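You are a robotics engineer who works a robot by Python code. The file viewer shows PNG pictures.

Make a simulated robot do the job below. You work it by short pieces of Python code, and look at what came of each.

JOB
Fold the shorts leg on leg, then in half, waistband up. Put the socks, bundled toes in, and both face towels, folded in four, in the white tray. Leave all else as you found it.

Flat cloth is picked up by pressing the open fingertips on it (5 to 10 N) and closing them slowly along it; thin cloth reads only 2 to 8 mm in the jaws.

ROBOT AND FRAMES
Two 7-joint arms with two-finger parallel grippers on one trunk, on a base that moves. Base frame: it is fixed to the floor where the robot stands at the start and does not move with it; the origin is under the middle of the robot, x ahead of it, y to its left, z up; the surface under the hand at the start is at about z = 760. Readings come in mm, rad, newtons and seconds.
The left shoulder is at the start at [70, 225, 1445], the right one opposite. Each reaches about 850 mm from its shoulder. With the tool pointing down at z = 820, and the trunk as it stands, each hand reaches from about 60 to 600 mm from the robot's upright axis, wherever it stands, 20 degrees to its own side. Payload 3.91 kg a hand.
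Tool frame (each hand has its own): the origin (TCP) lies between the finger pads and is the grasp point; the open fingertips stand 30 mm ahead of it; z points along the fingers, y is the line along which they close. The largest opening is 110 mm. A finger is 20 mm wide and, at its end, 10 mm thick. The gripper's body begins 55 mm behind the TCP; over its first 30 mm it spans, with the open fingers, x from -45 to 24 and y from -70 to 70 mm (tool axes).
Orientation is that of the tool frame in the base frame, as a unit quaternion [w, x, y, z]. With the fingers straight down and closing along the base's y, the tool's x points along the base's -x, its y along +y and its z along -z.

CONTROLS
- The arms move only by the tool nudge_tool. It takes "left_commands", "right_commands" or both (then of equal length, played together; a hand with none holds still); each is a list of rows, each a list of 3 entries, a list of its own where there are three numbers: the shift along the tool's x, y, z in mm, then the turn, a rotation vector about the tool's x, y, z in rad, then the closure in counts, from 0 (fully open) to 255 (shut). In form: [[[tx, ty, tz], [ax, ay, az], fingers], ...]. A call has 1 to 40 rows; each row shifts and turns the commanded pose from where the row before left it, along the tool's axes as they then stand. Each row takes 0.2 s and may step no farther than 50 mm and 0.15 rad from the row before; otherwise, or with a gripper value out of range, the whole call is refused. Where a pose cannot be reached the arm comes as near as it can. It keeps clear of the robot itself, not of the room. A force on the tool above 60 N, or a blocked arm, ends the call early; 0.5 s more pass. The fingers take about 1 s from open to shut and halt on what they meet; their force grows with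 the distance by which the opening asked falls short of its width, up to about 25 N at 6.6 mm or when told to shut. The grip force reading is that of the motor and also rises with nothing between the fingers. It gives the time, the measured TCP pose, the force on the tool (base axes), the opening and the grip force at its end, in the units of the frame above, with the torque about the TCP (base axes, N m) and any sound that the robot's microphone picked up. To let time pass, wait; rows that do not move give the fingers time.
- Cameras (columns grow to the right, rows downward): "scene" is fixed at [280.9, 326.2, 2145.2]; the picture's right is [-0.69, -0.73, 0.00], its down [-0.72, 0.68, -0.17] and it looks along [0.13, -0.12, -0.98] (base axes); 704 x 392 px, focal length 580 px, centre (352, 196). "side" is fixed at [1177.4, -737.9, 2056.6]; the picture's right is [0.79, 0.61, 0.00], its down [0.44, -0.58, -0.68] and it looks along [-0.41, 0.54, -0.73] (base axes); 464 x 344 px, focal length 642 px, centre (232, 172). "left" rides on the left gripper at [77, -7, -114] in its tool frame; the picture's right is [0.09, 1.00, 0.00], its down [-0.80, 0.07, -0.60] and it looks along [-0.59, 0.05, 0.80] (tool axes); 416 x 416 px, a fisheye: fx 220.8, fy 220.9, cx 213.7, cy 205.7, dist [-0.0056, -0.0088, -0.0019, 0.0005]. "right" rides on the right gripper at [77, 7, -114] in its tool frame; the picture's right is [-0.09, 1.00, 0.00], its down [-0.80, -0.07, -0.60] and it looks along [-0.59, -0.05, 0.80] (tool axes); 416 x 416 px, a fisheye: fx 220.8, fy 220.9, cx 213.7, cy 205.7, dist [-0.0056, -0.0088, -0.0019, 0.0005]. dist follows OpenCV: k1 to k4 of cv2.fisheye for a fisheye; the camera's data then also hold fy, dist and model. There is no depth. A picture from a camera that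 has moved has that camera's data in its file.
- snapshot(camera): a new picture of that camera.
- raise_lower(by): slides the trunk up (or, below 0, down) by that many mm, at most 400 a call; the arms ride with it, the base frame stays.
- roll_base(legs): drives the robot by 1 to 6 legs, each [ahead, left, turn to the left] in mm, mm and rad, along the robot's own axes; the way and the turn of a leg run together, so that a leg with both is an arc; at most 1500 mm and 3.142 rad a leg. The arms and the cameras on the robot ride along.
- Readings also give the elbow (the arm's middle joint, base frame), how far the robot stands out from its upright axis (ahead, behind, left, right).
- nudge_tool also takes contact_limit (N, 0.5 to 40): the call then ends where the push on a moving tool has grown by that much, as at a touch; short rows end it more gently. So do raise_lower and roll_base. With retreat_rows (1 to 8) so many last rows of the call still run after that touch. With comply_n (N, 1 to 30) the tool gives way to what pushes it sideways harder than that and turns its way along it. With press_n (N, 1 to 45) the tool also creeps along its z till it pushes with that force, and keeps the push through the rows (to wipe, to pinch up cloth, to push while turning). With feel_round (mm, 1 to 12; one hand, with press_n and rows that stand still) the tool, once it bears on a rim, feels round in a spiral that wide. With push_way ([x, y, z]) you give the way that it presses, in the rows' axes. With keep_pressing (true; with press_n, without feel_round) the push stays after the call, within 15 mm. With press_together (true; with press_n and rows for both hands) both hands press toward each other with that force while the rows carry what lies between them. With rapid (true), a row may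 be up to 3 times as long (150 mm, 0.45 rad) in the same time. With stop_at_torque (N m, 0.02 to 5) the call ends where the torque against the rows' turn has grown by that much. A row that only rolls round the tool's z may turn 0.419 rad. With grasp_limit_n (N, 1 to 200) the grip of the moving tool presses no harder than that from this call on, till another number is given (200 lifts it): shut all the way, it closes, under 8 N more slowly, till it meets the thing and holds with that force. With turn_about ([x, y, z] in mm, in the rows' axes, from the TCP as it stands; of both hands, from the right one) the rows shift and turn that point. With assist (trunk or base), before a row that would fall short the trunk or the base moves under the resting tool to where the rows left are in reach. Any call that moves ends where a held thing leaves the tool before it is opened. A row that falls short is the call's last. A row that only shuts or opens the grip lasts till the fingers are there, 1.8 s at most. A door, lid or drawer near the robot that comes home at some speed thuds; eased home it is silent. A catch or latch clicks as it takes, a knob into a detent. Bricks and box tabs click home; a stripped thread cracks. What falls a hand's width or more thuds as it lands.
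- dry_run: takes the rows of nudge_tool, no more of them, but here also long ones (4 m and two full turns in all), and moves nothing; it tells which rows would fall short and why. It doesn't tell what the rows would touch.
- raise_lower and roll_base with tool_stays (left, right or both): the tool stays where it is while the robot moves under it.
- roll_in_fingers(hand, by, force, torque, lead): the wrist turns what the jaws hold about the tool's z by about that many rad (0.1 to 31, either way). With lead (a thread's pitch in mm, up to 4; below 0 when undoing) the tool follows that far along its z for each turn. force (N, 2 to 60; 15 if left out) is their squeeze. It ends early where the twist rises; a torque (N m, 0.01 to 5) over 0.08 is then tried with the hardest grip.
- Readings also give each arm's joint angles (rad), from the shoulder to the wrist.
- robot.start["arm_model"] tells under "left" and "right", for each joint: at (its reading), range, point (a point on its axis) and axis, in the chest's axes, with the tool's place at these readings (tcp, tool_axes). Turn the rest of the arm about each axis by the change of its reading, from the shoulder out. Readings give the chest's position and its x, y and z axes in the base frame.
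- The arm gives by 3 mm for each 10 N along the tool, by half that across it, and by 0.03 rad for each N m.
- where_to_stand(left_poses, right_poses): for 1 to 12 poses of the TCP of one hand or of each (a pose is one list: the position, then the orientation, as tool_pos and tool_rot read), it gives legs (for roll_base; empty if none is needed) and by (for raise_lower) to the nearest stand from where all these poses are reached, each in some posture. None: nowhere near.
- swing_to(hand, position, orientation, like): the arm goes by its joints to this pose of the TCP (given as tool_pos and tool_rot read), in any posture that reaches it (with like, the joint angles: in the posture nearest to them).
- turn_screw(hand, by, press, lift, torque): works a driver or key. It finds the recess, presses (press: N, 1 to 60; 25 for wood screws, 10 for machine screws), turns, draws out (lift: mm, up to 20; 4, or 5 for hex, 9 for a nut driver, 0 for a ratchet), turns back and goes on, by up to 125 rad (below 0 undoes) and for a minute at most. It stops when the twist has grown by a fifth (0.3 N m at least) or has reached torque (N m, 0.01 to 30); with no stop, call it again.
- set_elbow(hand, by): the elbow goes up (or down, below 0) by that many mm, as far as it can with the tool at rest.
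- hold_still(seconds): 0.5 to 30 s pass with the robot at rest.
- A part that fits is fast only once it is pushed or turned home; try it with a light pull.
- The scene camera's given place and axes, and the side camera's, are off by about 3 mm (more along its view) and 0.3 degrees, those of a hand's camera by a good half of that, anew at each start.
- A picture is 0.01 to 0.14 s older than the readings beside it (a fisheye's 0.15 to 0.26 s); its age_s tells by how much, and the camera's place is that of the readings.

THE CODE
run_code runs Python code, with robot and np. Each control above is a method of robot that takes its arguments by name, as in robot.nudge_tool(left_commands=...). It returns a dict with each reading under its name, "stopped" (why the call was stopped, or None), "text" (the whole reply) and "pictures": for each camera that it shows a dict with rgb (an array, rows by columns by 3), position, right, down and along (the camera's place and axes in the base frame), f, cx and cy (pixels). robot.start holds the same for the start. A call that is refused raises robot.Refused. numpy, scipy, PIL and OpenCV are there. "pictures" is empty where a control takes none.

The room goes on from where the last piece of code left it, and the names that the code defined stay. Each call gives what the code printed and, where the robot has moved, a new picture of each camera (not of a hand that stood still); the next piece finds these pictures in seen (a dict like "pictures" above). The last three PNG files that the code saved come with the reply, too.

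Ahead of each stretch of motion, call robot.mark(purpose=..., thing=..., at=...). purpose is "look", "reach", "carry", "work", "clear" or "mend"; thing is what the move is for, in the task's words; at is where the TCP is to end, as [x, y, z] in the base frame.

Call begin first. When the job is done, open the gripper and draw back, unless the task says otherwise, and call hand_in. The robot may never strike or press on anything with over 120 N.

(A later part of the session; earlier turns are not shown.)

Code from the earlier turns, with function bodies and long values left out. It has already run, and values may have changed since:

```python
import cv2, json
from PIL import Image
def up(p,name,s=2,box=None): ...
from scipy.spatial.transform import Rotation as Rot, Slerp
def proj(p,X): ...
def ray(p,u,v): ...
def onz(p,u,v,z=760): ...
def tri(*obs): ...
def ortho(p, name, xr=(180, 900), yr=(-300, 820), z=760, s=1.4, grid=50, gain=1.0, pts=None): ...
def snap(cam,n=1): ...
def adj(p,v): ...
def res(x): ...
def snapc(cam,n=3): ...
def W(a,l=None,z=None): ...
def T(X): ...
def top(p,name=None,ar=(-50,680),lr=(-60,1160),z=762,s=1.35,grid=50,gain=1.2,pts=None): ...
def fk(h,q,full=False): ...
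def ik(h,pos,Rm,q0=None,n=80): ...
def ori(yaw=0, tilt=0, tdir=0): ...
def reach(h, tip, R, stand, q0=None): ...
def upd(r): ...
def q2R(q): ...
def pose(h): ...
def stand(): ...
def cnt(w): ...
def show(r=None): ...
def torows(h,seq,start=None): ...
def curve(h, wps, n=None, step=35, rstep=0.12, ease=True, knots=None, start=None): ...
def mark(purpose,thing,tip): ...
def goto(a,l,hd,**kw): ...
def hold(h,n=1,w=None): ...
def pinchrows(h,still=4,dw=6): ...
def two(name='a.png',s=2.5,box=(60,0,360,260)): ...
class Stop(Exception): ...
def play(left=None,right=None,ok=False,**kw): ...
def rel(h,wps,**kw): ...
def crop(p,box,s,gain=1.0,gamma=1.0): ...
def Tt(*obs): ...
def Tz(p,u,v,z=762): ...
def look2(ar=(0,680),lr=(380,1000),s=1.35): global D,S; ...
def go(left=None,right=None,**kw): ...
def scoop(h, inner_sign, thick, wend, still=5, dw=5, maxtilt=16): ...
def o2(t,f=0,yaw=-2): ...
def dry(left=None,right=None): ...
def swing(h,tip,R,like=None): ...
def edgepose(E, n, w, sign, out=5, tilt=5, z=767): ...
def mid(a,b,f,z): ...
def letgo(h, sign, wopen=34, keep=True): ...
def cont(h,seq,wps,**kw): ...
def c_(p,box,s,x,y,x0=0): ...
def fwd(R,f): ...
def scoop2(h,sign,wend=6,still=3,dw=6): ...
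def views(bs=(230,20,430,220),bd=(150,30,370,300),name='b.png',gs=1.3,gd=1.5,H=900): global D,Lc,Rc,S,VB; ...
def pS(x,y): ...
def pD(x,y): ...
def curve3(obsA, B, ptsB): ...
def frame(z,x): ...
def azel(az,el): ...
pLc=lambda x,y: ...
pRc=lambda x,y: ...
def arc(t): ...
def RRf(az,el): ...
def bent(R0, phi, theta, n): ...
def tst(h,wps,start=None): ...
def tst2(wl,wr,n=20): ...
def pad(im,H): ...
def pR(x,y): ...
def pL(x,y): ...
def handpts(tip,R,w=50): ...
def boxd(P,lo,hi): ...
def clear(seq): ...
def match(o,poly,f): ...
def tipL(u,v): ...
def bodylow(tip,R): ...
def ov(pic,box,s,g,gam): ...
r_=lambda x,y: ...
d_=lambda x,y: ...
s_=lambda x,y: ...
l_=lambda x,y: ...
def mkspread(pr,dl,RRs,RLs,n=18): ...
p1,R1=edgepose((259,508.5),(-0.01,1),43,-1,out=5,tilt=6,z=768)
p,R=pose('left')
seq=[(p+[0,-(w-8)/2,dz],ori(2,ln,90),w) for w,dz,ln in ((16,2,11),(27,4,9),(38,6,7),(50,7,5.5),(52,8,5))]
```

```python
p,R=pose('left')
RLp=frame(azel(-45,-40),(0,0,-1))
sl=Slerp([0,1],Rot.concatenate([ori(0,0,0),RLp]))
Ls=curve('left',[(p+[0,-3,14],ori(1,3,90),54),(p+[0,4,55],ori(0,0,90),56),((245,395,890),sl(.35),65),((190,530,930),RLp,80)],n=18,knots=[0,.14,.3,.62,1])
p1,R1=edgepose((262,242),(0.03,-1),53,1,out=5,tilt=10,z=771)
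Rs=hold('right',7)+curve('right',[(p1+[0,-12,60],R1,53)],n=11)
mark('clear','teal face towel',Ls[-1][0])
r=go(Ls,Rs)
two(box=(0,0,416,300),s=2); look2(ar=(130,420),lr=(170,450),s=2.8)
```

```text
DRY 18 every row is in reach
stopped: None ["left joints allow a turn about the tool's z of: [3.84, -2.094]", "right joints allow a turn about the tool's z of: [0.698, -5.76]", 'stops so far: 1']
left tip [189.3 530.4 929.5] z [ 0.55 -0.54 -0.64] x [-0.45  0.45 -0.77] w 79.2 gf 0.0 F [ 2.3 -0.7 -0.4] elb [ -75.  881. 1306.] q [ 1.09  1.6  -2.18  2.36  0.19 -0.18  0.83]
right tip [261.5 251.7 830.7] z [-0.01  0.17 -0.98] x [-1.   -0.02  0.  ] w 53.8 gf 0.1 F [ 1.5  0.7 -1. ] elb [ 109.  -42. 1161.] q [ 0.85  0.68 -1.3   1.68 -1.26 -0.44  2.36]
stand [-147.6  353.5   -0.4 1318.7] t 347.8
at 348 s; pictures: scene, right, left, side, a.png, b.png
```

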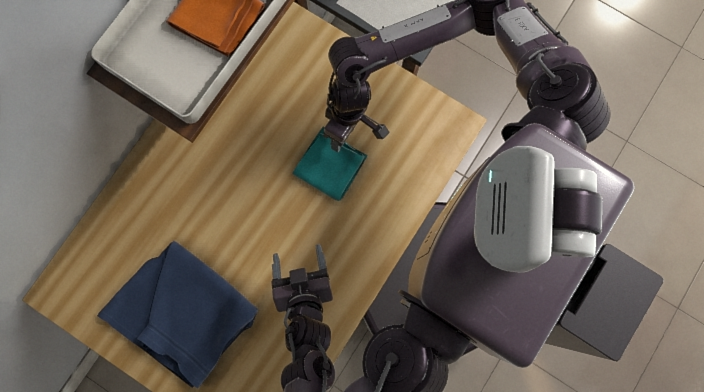

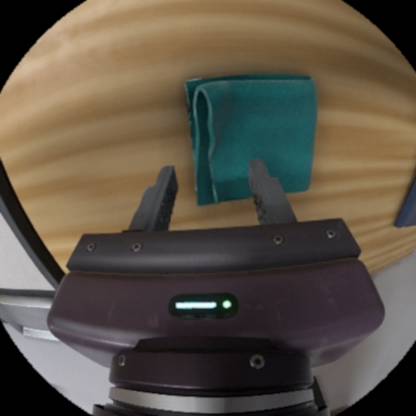

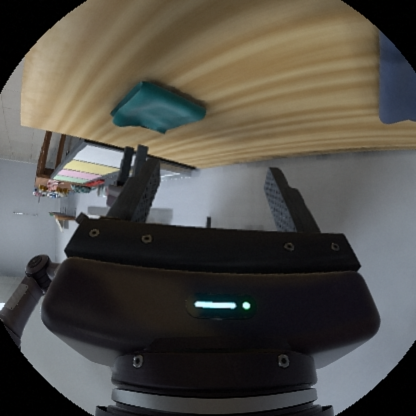

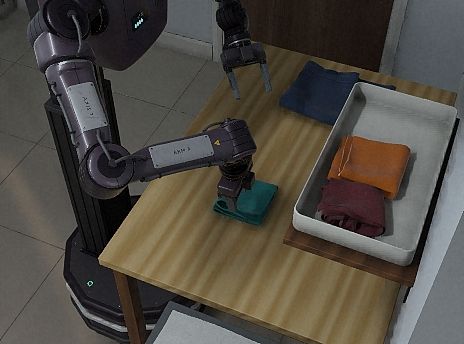

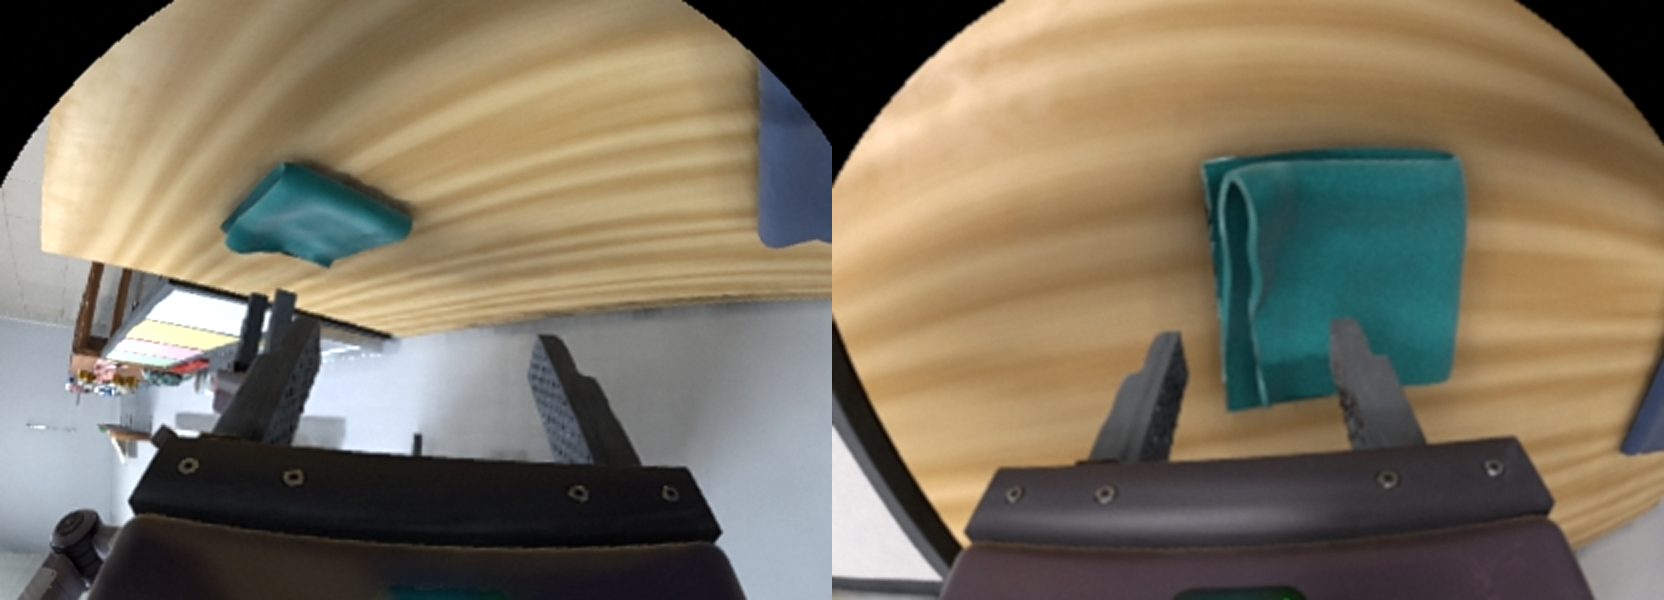

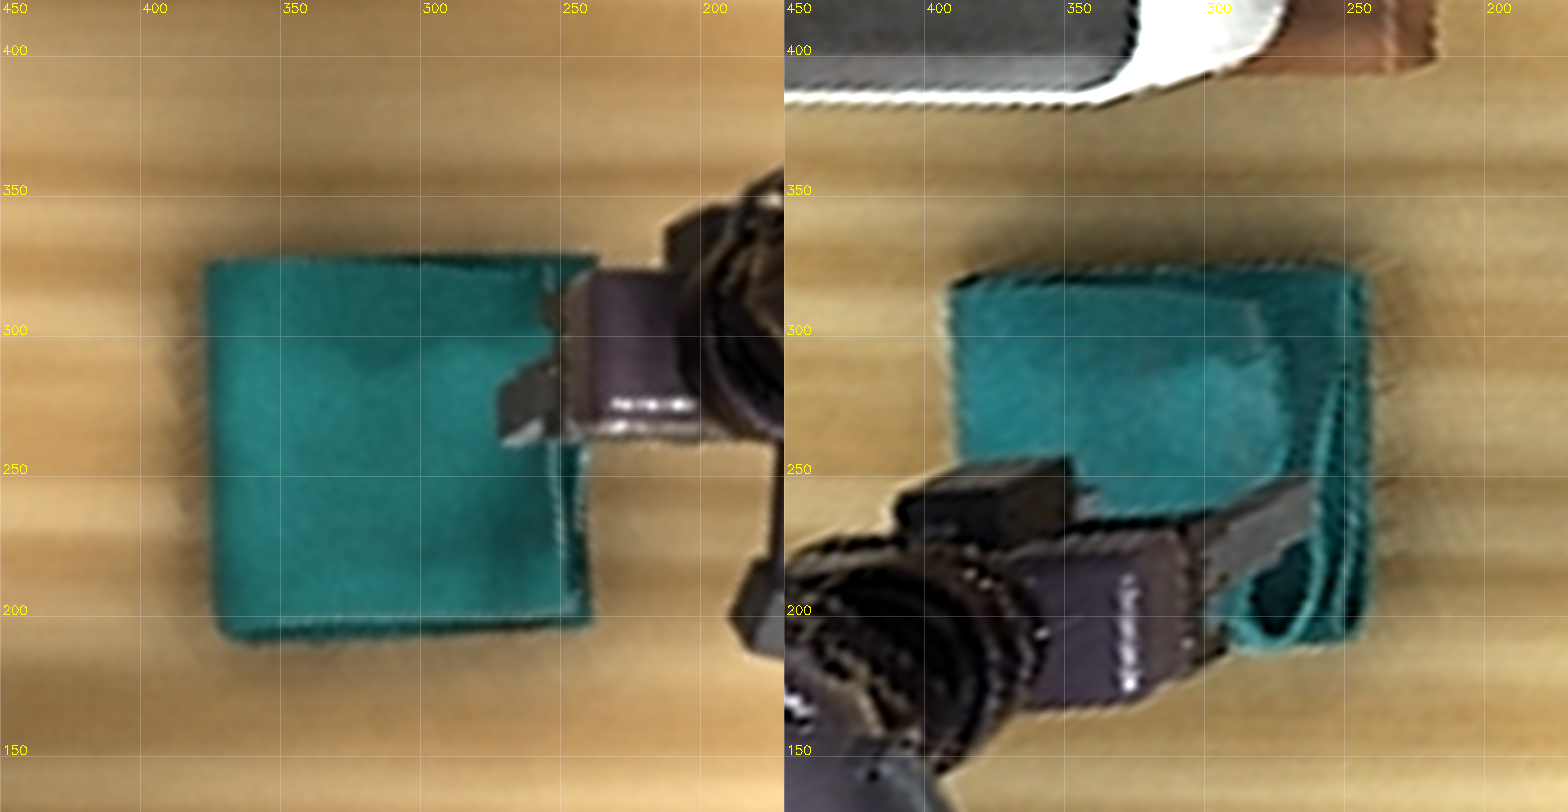

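```python
p1,R1=edgepose((261,241),(0.02,-1),53,1,out=5,tilt=10,z=771)
seq=curve('right',[(p1+[0,0,30],R1,53),(p1,R1,53)],n=7)
mark('reach','teal face towel',p1)
r=go(None,seq,quiet=True)
r=play(None,scoop('right',1,9,22,still=3,dw=6,maxtilt=16),press_n=6)
D=snapc('side',8); Rc=snapc('right',4); Lc=snapc('left',4)
Image.fromarray(np.hstack([crop(D,(205,165,285,235),9,1.9,0.8),crop(Rc,(130,60,330,228),3.75,1.7,0.8)[:630]])).save('a.png')
```

```text
DRY 7 every row is in reach
stopped: None ["right joints allow a turn about the tool's z of: [2.094, -5.76]", 'stops so far: 1']
left tip [189.2 530.7 929.9] z [ 0.54 -0.54 -0.64] x [-0.45  0.46 -0.77] w 79.2 gf 0.1 F [ 2.  -0.5  0. ] elb [ -75.  881. 1306.] q [ 1.1   1.61 -2.18  2.36  0.17 -0.17  0.84]
right tip [260.6 279.8 771. ] z [-0.01  0.28 -0.96] x [-1.   -0.02  0.  ] w 11.6 gf 22.9 F [0.2 0.4 6. ] elb [ 101.  -29. 1137.] q [ 0.76  0.62 -1.35  1.52 -1.02 -0.38  2.16]
stand [-147.6  353.5   -0.4 1318.5] t 352.4
at 352 s; pictures: scene, right, side, a.png
```

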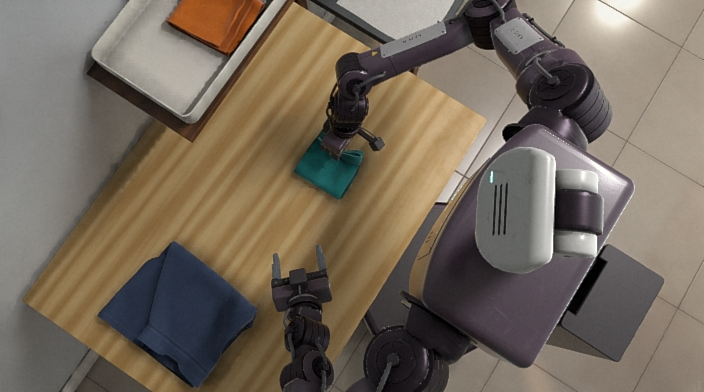

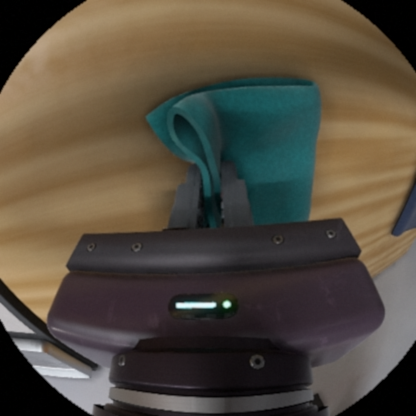

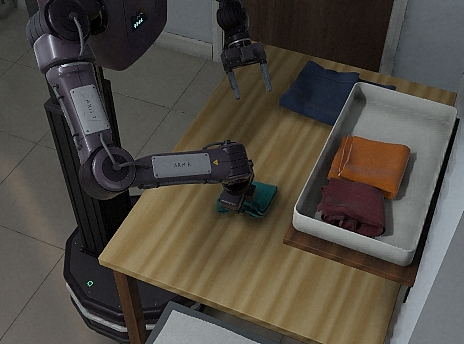

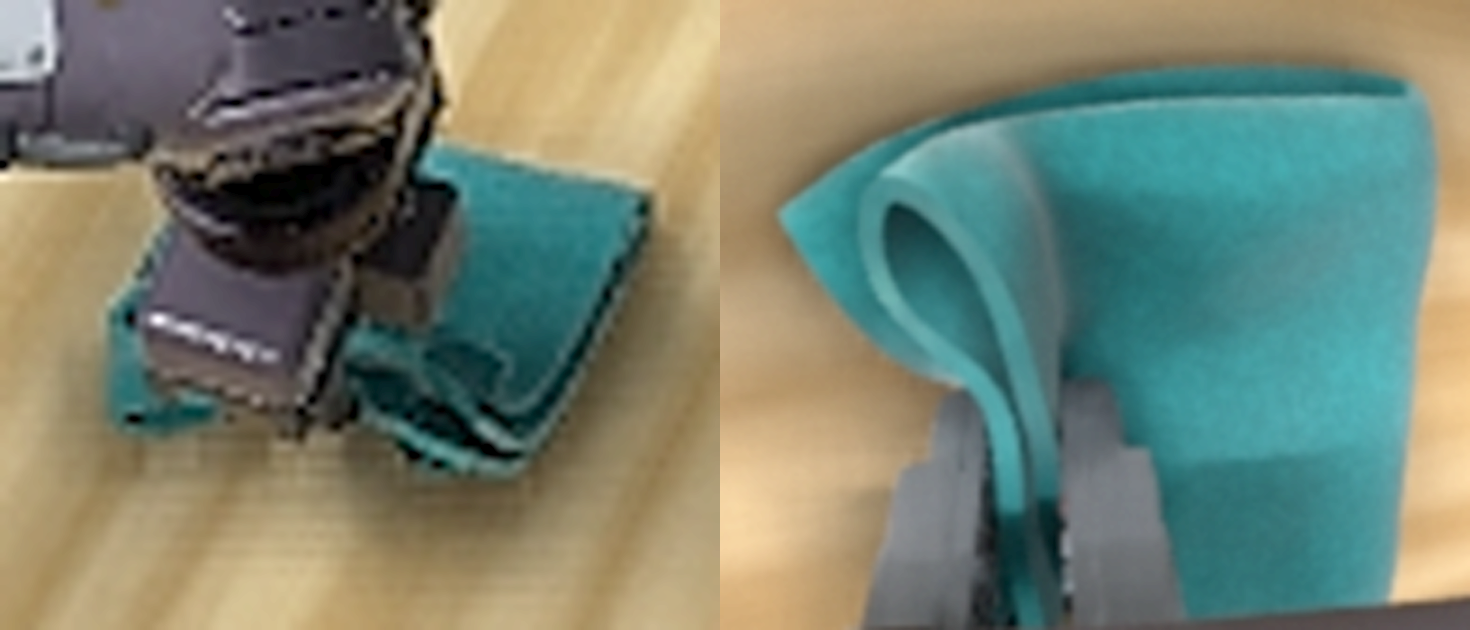

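```python
p,R=pose('right')
seq=curve('right',[(p+[0,0,7],R,0),(p+[0,16,58],ori(1,14,90),0)],n=7,knots=[0,.4,1])
mark('carry','teal face towel',(560,370,1108))
r=go(None,seq)
D=snapc('side',8); Rc=snapc('right',4); Lc=snapc('left',4)
Image.fromarray(np.hstack([crop(D,(205,160,285,230),9,1.9,0.8),crop(Rc,(130,60,330,228),3.75,1.7,0.8)[:630]])).save('a.png')
Image.fromarray(crop(Lc,(90,60,230,180),6,1.7,0.8)).save('b.png')
```

```text
DRY 7 every row is in reach
stopped: None ["right joints allow a turn about the tool's z of: [0.698, -5.934]", 'stops so far: 1']
left tip [189.4 530.6 930. ] z [ 0.54 -0.54 -0.64] x [-0.45  0.46 -0.77] w 79.2 gf 0.1 F [ 2.1 -0.6  0.1] elb [ -76.  882. 1306.] q [ 1.1   1.61 -2.18  2.36  0.18 -0.17  0.83]
right tip [260.5 295.  826.3] z [-0.01  0.24 -0.97] x [-1.   -0.02  0.  ] w 10.8 gf 20.6 F [ 1.8  0.4 -0.4] elb [ 115.  -23. 1149.] q [ 0.83  0.6  -1.3   1.65 -1.21 -0.44  2.35]
stand [-147.6  353.5   -0.4 1318.4] t 354.4
at 354 s; pictures: scene, right, side, a.png, b.png
```

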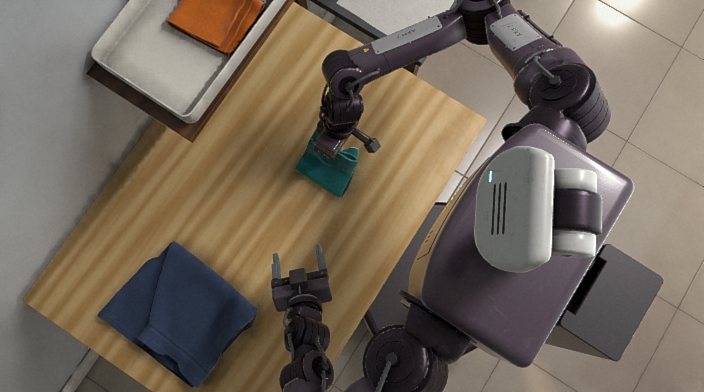

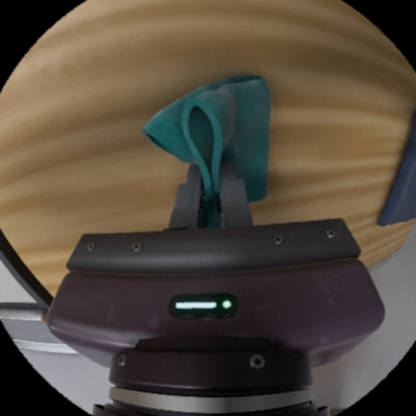

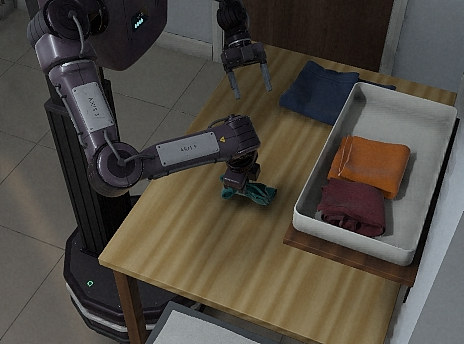

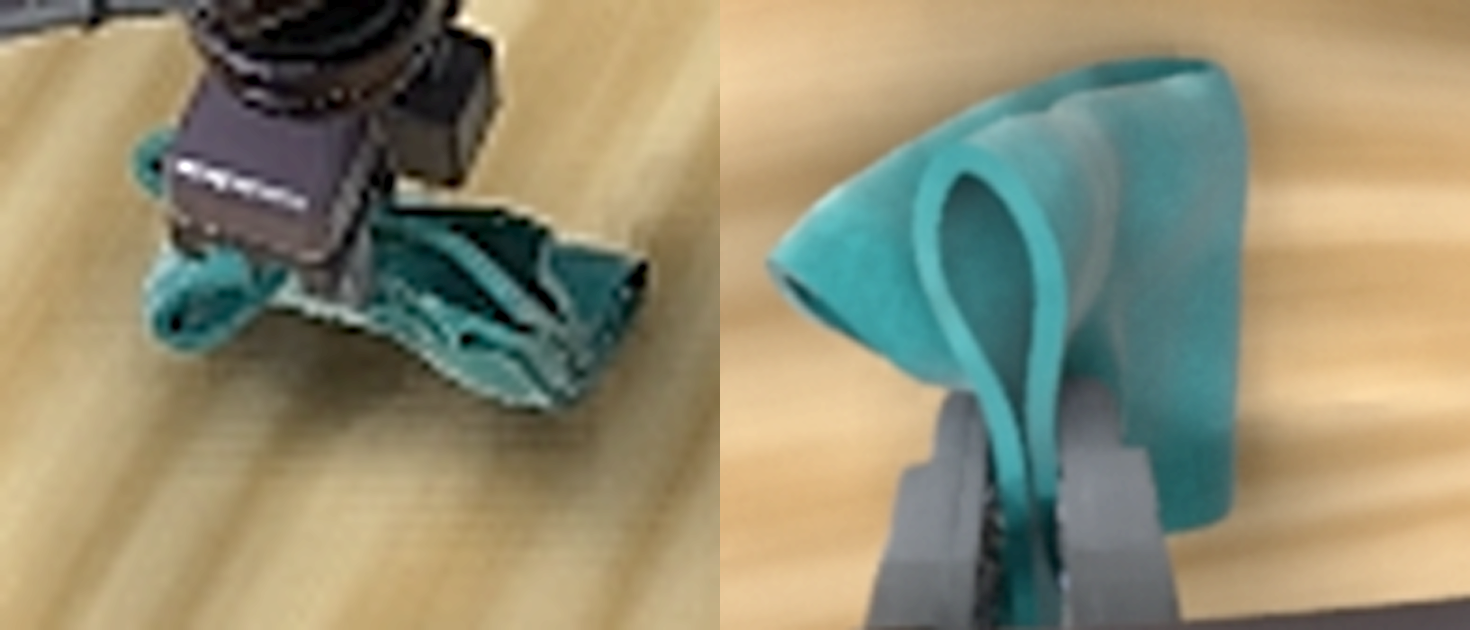

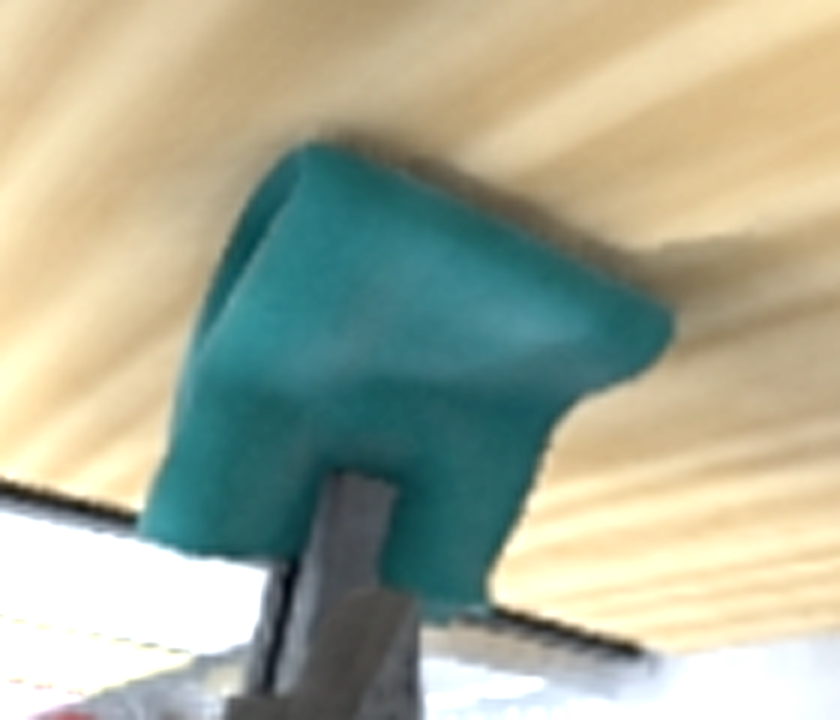

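```python
LT=368
car=[((266,315,890),ori(5,8,60),0),((310,335,1080),ori(45,20,0),0),((385,358,1245),ori(85,36,0),0),((480,366,1262),ori(90,36,0),0),((595,LT,1215),ori(90,36,0),0)]
lay=[((633,LT,1200),ori(90,38,0),0),((636,LT,1183),ori(90,38,0),0),((604,LT,1166),ori(90,35,0),0),((570,LT,1136),ori(90,30,0),0),((553,LT,1108),ori(90,25,0),0),((530,LT,1112),ori(90,16,0),50)]
print(dry(None,curve('right',car+lay,n=38,ease=False)))
seq=curve('right',car,n=28)
r=go(None,seq)
views(bs=(60,0,330,160),bd=(250,40,464,270),H=600); two(box=(0,0,416,300),s=2)
```

```text
every row is in reach
DRY 28 every row is in reach
stopped: None ["right joints allow a turn about the tool's z of: [4.887, -4.363]", 'stops so far: 1']
left tip [189.4 530.6 929.7] z [ 0.54 -0.54 -0.64] x [-0.45  0.46 -0.77] w 79.2 gf 0.0 F [ 1.9  0.3 -0.6] elb [ -76.  882. 1306.] q [ 1.09  1.61 -2.18  2.37  0.18 -0.18  0.83]
right tip [ 593.5  367.8 1216. ] z [ 0.6 -0.  -0.8] x [-0.01 -1.   -0.  ] w 8.4 gf 24.8 F [ 2.7  0.7 -2.4] elb [ 185.  187. 1451.] q [ 2.08 -0.14 -2.17  0.83 -1.03  0.28  1.09]
stand [-147.6  353.5   -0.4 1317.9] t 361.1
at 361 s; pictures: scene, right, side, b.png, a.png
```

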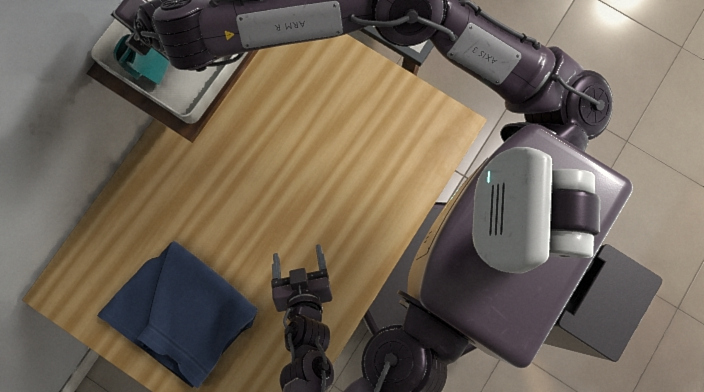

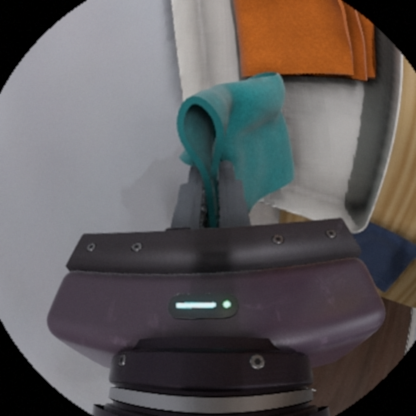

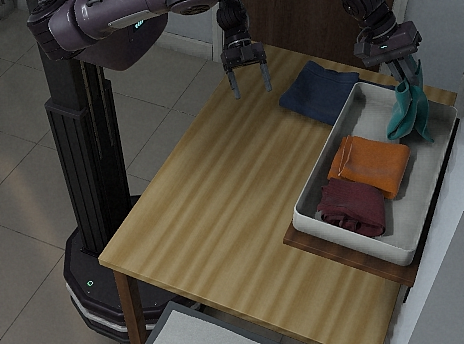

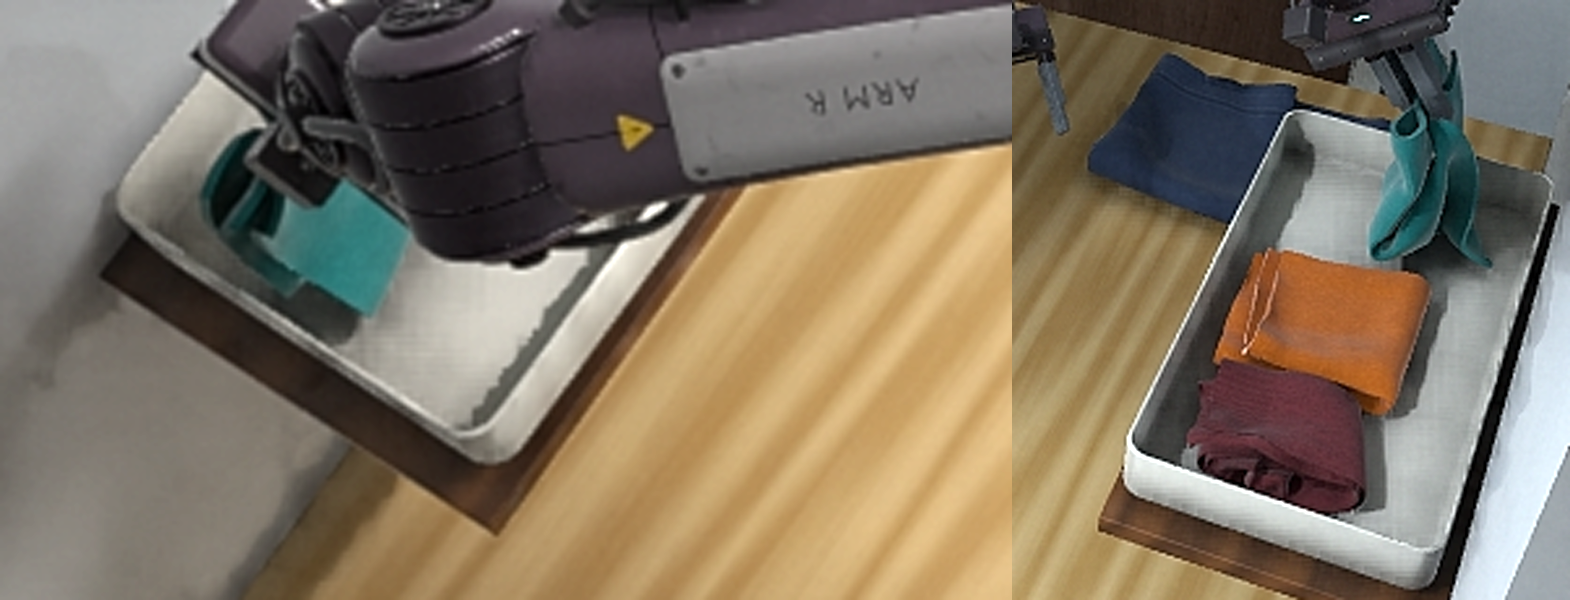

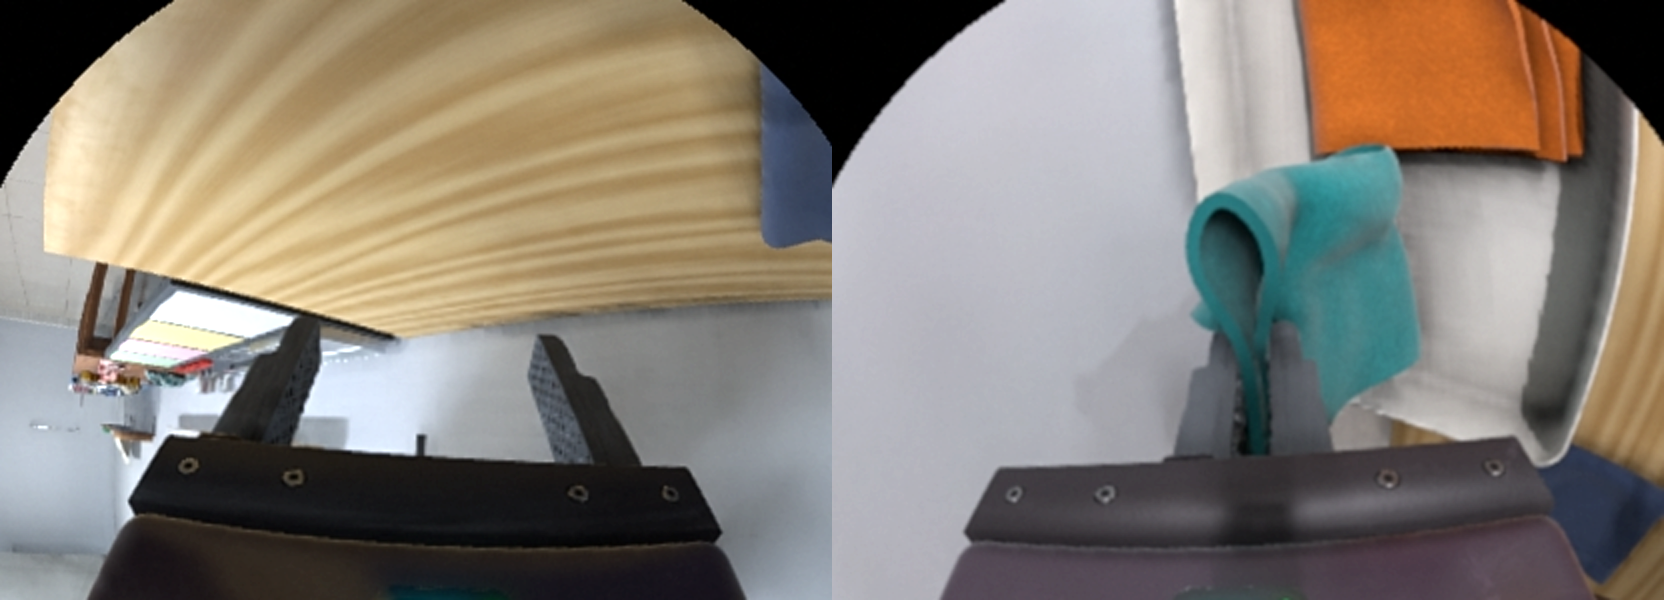

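```python
S=snapc('scene',10); D=snapc('side',10); Rc=snapc('right',6); Lc=snapc('left',6)
Image.fromarray(np.hstack([crop(D,(370,45,450,160),8,1.9,0.75),crop(S,(95,15,185,105),10.22,1.6,.8)[:920]])).save('a.png')
Image.fromarray(crop(Rc,(150,50,330,235),5.2,1.4,0.85)).save('b.png')
Image.fromarray(crop(Lc,(0,0,416,416),2.3,1.5,0.85)).save('c.png')
```

```text
at 361 s; pictures: a.png, b.png, c.png
```

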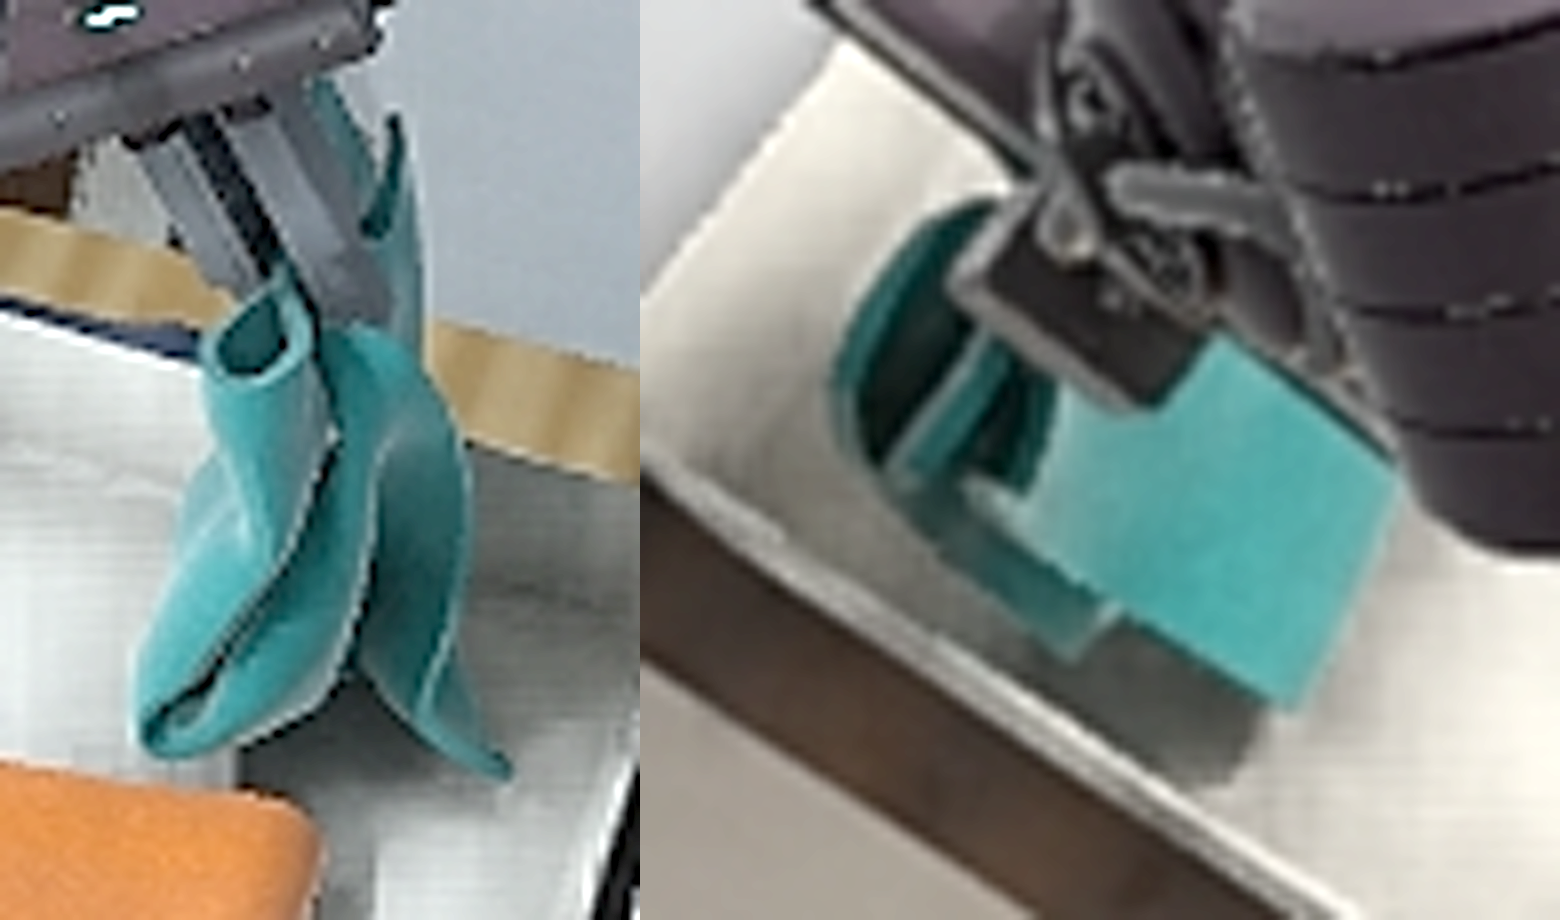

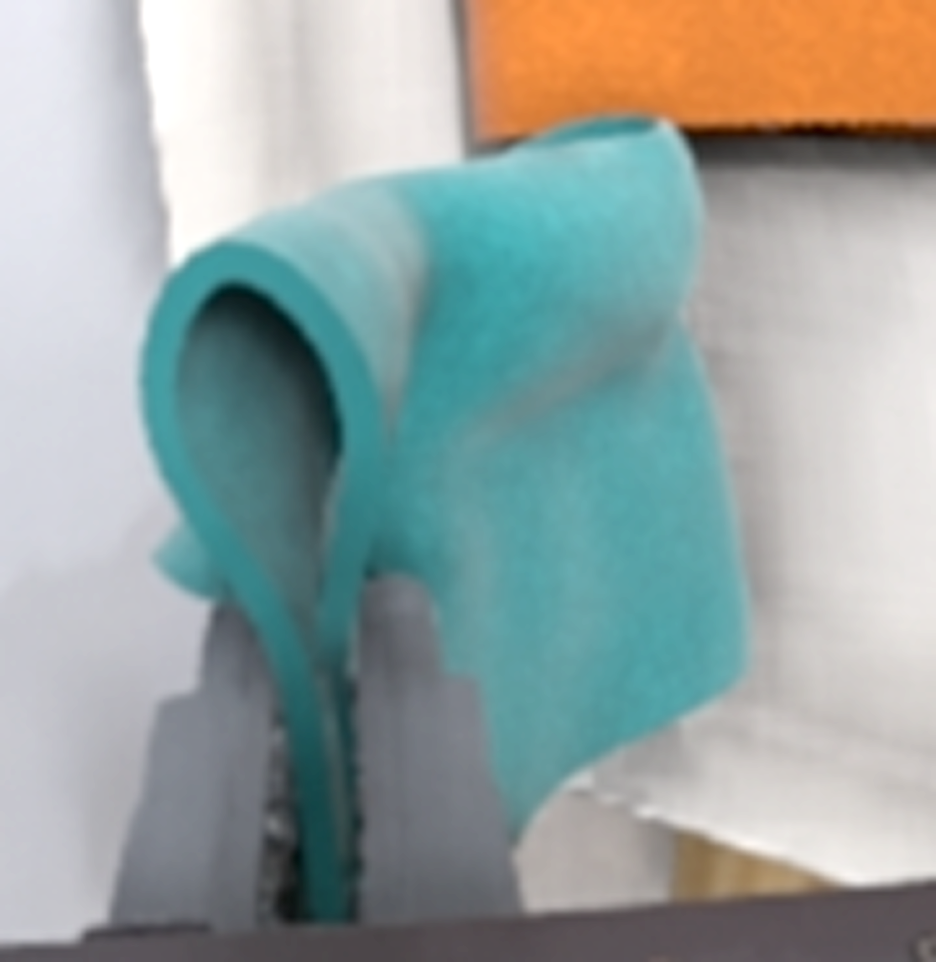

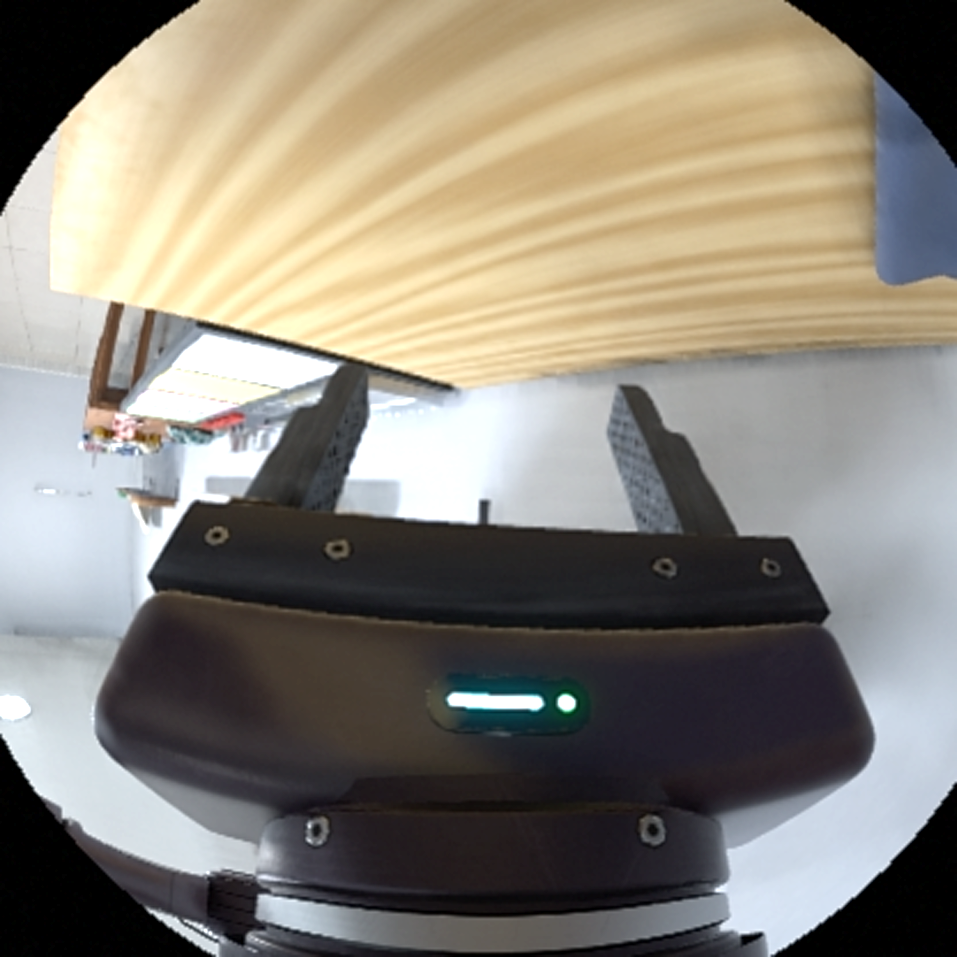

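```python
d_=lambda x,y:c_(D,(370,45,450,160),8,x,y); s_=lambda x,y:c_(S,(95,15,185,105),10.22,x,y,640); r_=lambda x,y:c_(Rc,(150,50,330,235),5.2,x,y)
print('fold left',Tt(s_(1292,712),r_(748,675)))
print('fold right',Tt(d_(160,745),r_(665,122)))
print('side corner vs scene corner',Tt(d_(510,772),s_(1072,662)))
print('side corner vs right bump',Tt(d_(510,772),r_(155,558)))
print('top corner a',Tt(d_(395,118),s_(890,475)), Tt(d_(320,80),s_(965,485)),Tt(d_(395,118),s_(965,485)))
# epipolar lines
def ray(o,zs): return [Tz(*o,z) for z in zs]
ims=[crop(D,(370,45,450,160),8,1.9,0.75).copy(),crop(S,(95,15,185,105),10.22,1.6,.8)[:920].copy(),crop(Rc,(150,50,330,235),5.2,1.4,0.85)[:920].copy()]
cams=[(D,(370,45),8),(S,(95,15),10.22),(Rc,(150,50),5.2)]
for o,col in((d_(510,772),(255,0,0)),(s_(1072,662),(255,255,0)),(d_(425,715),(255,0,255))):
    for z in range(1080,1200,10):
        X=W(Tz(*o,z))
        for im,(c,b,s) in zip(ims,cams):
            uv=proj(c,X); cv2.circle(im,(int((uv[0]-b[0])*s),int((uv[1]-b[1])*s)),6 if z==1080 else 3,col,-1)
Image.fromarray(np.hstack(ims)).resize((1872,690)).save('a.png')
print(ray(d_(510,772),(1082,1110,1140)),ray(s_(1072,662),(1082,1110,1140)))
```

```text
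fold left (array([ 559.4,  414.6, 1116.1]), [1.8, 1.8])
fold right (array([ 580.3,  301.4, 1123.1]), [0.5, 0.5])
side corner vs scene corner (array([ 656.2,  422.8, 1029.1]), [12.0, 12.0])
side corner vs right bump (array([ 677. ,  370.3, 1134.6]), [38.2, 38.2])
top corner a (array([ 584.5,  433.2, 1231.8]), [5.3, 5.3]) (array([ 565.5,  428.7, 1242. ]), [3.6, 3.6]) (array([ 579.9,  429.5, 1230.6]), [10.9, 10.9])
Traceback (most recent call last):
  File "code140", line 13, in <module>
    X=W(Tz(*o,z))
        ~~^^^^^^
  File "code19", line 4, in Tz
    def Tz(p,u,v,z=762): return T(onz(p,u,v,z)).round(1)
                                  ~~~^^^^^^^^^
  File "code2", line 21, in onz
    d=ray(p,u,v); return p['position']+d*(z-p['position'][2])/d[2]
TypeError: ray() takes 2 positional arguments but 3 were given
at 361 s; pictures: none, as the robot has not moved
```

```python
def ray(p,u,v):
    x=(u-p['cx'])/p['f']; y=(v-p['cy'])/(p['fy'] if p.get('model')=='fisheye' else p['f'])
    if p.get('model')=='fisheye':
        td=np.hypot(x,y); k=p['dist']; th=td
        for _ in range(20): th=td/(1+k[0]*th**2+k[1]*th**4+k[2]*th**6+k[3]*th**8)
        s=np.sin(th)/max(td,1e-9); d=x*s*p['right']+y*s*p['down']+np.cos(th)*p['along']
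    else: d=x*p['right']+y*p['down']+p['along']
    return d/np.linalg.norm(d)
print('check',Tt(s_(1292,712),r_(748,675)),Tt(d_(160,745),r_(665,122)))
ims=[crop(D,(370,45,450,160),8,1.9,0.75).copy(),crop(S,(95,15,185,105),10.22,1.6,.8)[:920].copy(),crop(Rc,(150,50,330,235),5.2,1.4,0.85)[:920].copy()]
cams=[(D,(370,45),8),(S,(95,15),10.22),(Rc,(150,50),5.2)]
for o,col in((d_(510,772),(255,0,0)),(s_(1072,662),(255,255,0)),(r_(155,558),(255,0,255))):
    for z in range(1080,1220,10):
        X=W(Tz(*o,z))
        for im,(c,b,s) in zip(ims,cams):
            uv=proj(c,X); cv2.circle(im,(int((uv[0]-b[0])*s),int((uv[1]-b[1])*s)),7 if z==1080 else 3,col,-1)
Image.fromarray(np.hstack(ims)).resize((1872,690)).save('a.png')
for o in (d_(510,772),s_(1072,662)): print([Tz(*o,z) for z in (1082,1110,1140)])
```

```text
check (array([ 559.4,  414.6, 1116.1]), [1.8, 1.8]) (array([ 580.3,  301.4, 1123.1]), [0.5, 0.5])
[array([ 666.2,  373.9, 1082. ]), array([ 666.1,  342.8, 1110. ]), array([ 666. ,  309.5, 1140. ])]
[array([ 615.1,  424.7, 1082. ]), array([ 600.1,  427.8, 1110. ]), array([ 584. ,  431.1, 1140. ])]
at 361 s; pictures: a.png
```

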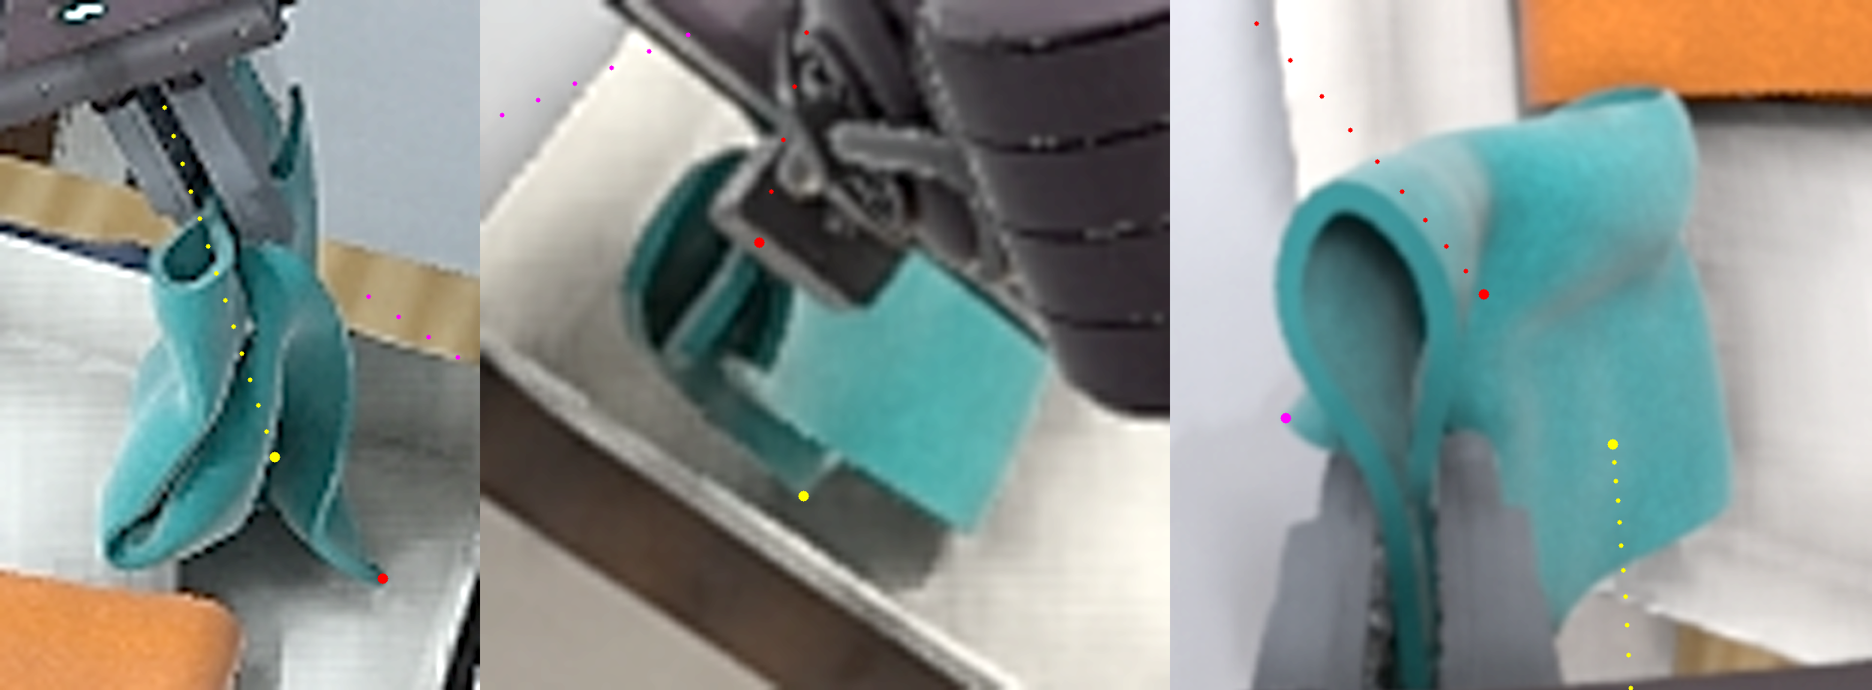

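```python
seq=curve('right',[((622,368,1200),ori(90,38,0),0),((629,368,1184),ori(90,38,0),0),((600,368,1165),ori(90,36,0),0),((565,368,1135),ori(90,31,0),0),((546,368,1109),ori(90,26,0),0)],n=16,knots=[0,.2,.33,.54,.78,1])
mark('carry','teal face towel',seq[-1][0])
r=go(None,seq)
S=snapc('scene',8); D=snapc('side',8); Rc=snapc('right',6)
Image.fromarray(np.hstack([crop(D,(345,70,455,185),7.5,1.9,0.75),crop(S,(95,15,215,125),7.84,1.6,.8)[:862]])).save('a.png')
Image.fromarray(crop(Rc,(60,50,330,235),5,1.4,0.85)).save('b.png')
```

```text
DRY 16 every row is in reach
stopped: None ["right joints allow a turn about the tool's z of: [2.269, -4.363]", 'stops so far: 1']
left tip [189.1 530.5 929.8] z [ 0.54 -0.54 -0.64] x [-0.45  0.46 -0.77] w 79.2 gf 0.1 F [ 2.  -0.1  0.2] elb [ -75.  881. 1306.] q [ 1.09  1.61 -2.18  2.36  0.18 -0.18  0.83]
right tip [ 545.1  367.6 1109.4] z [ 0.44 -0.   -0.9 ] x [ 0. -1.  0.] w 8.6 gf 25.7 F [ 3.7 -1.7  0.8] elb [ 205.  167. 1411.] q [ 1.92 -0.06 -2.06  0.95 -1.1   0.17  1.08]
stand [-147.6  353.5   -0.4 1318.6] t 365.0
at 365 s; pictures: scene, right, side, a.png, b.png
```

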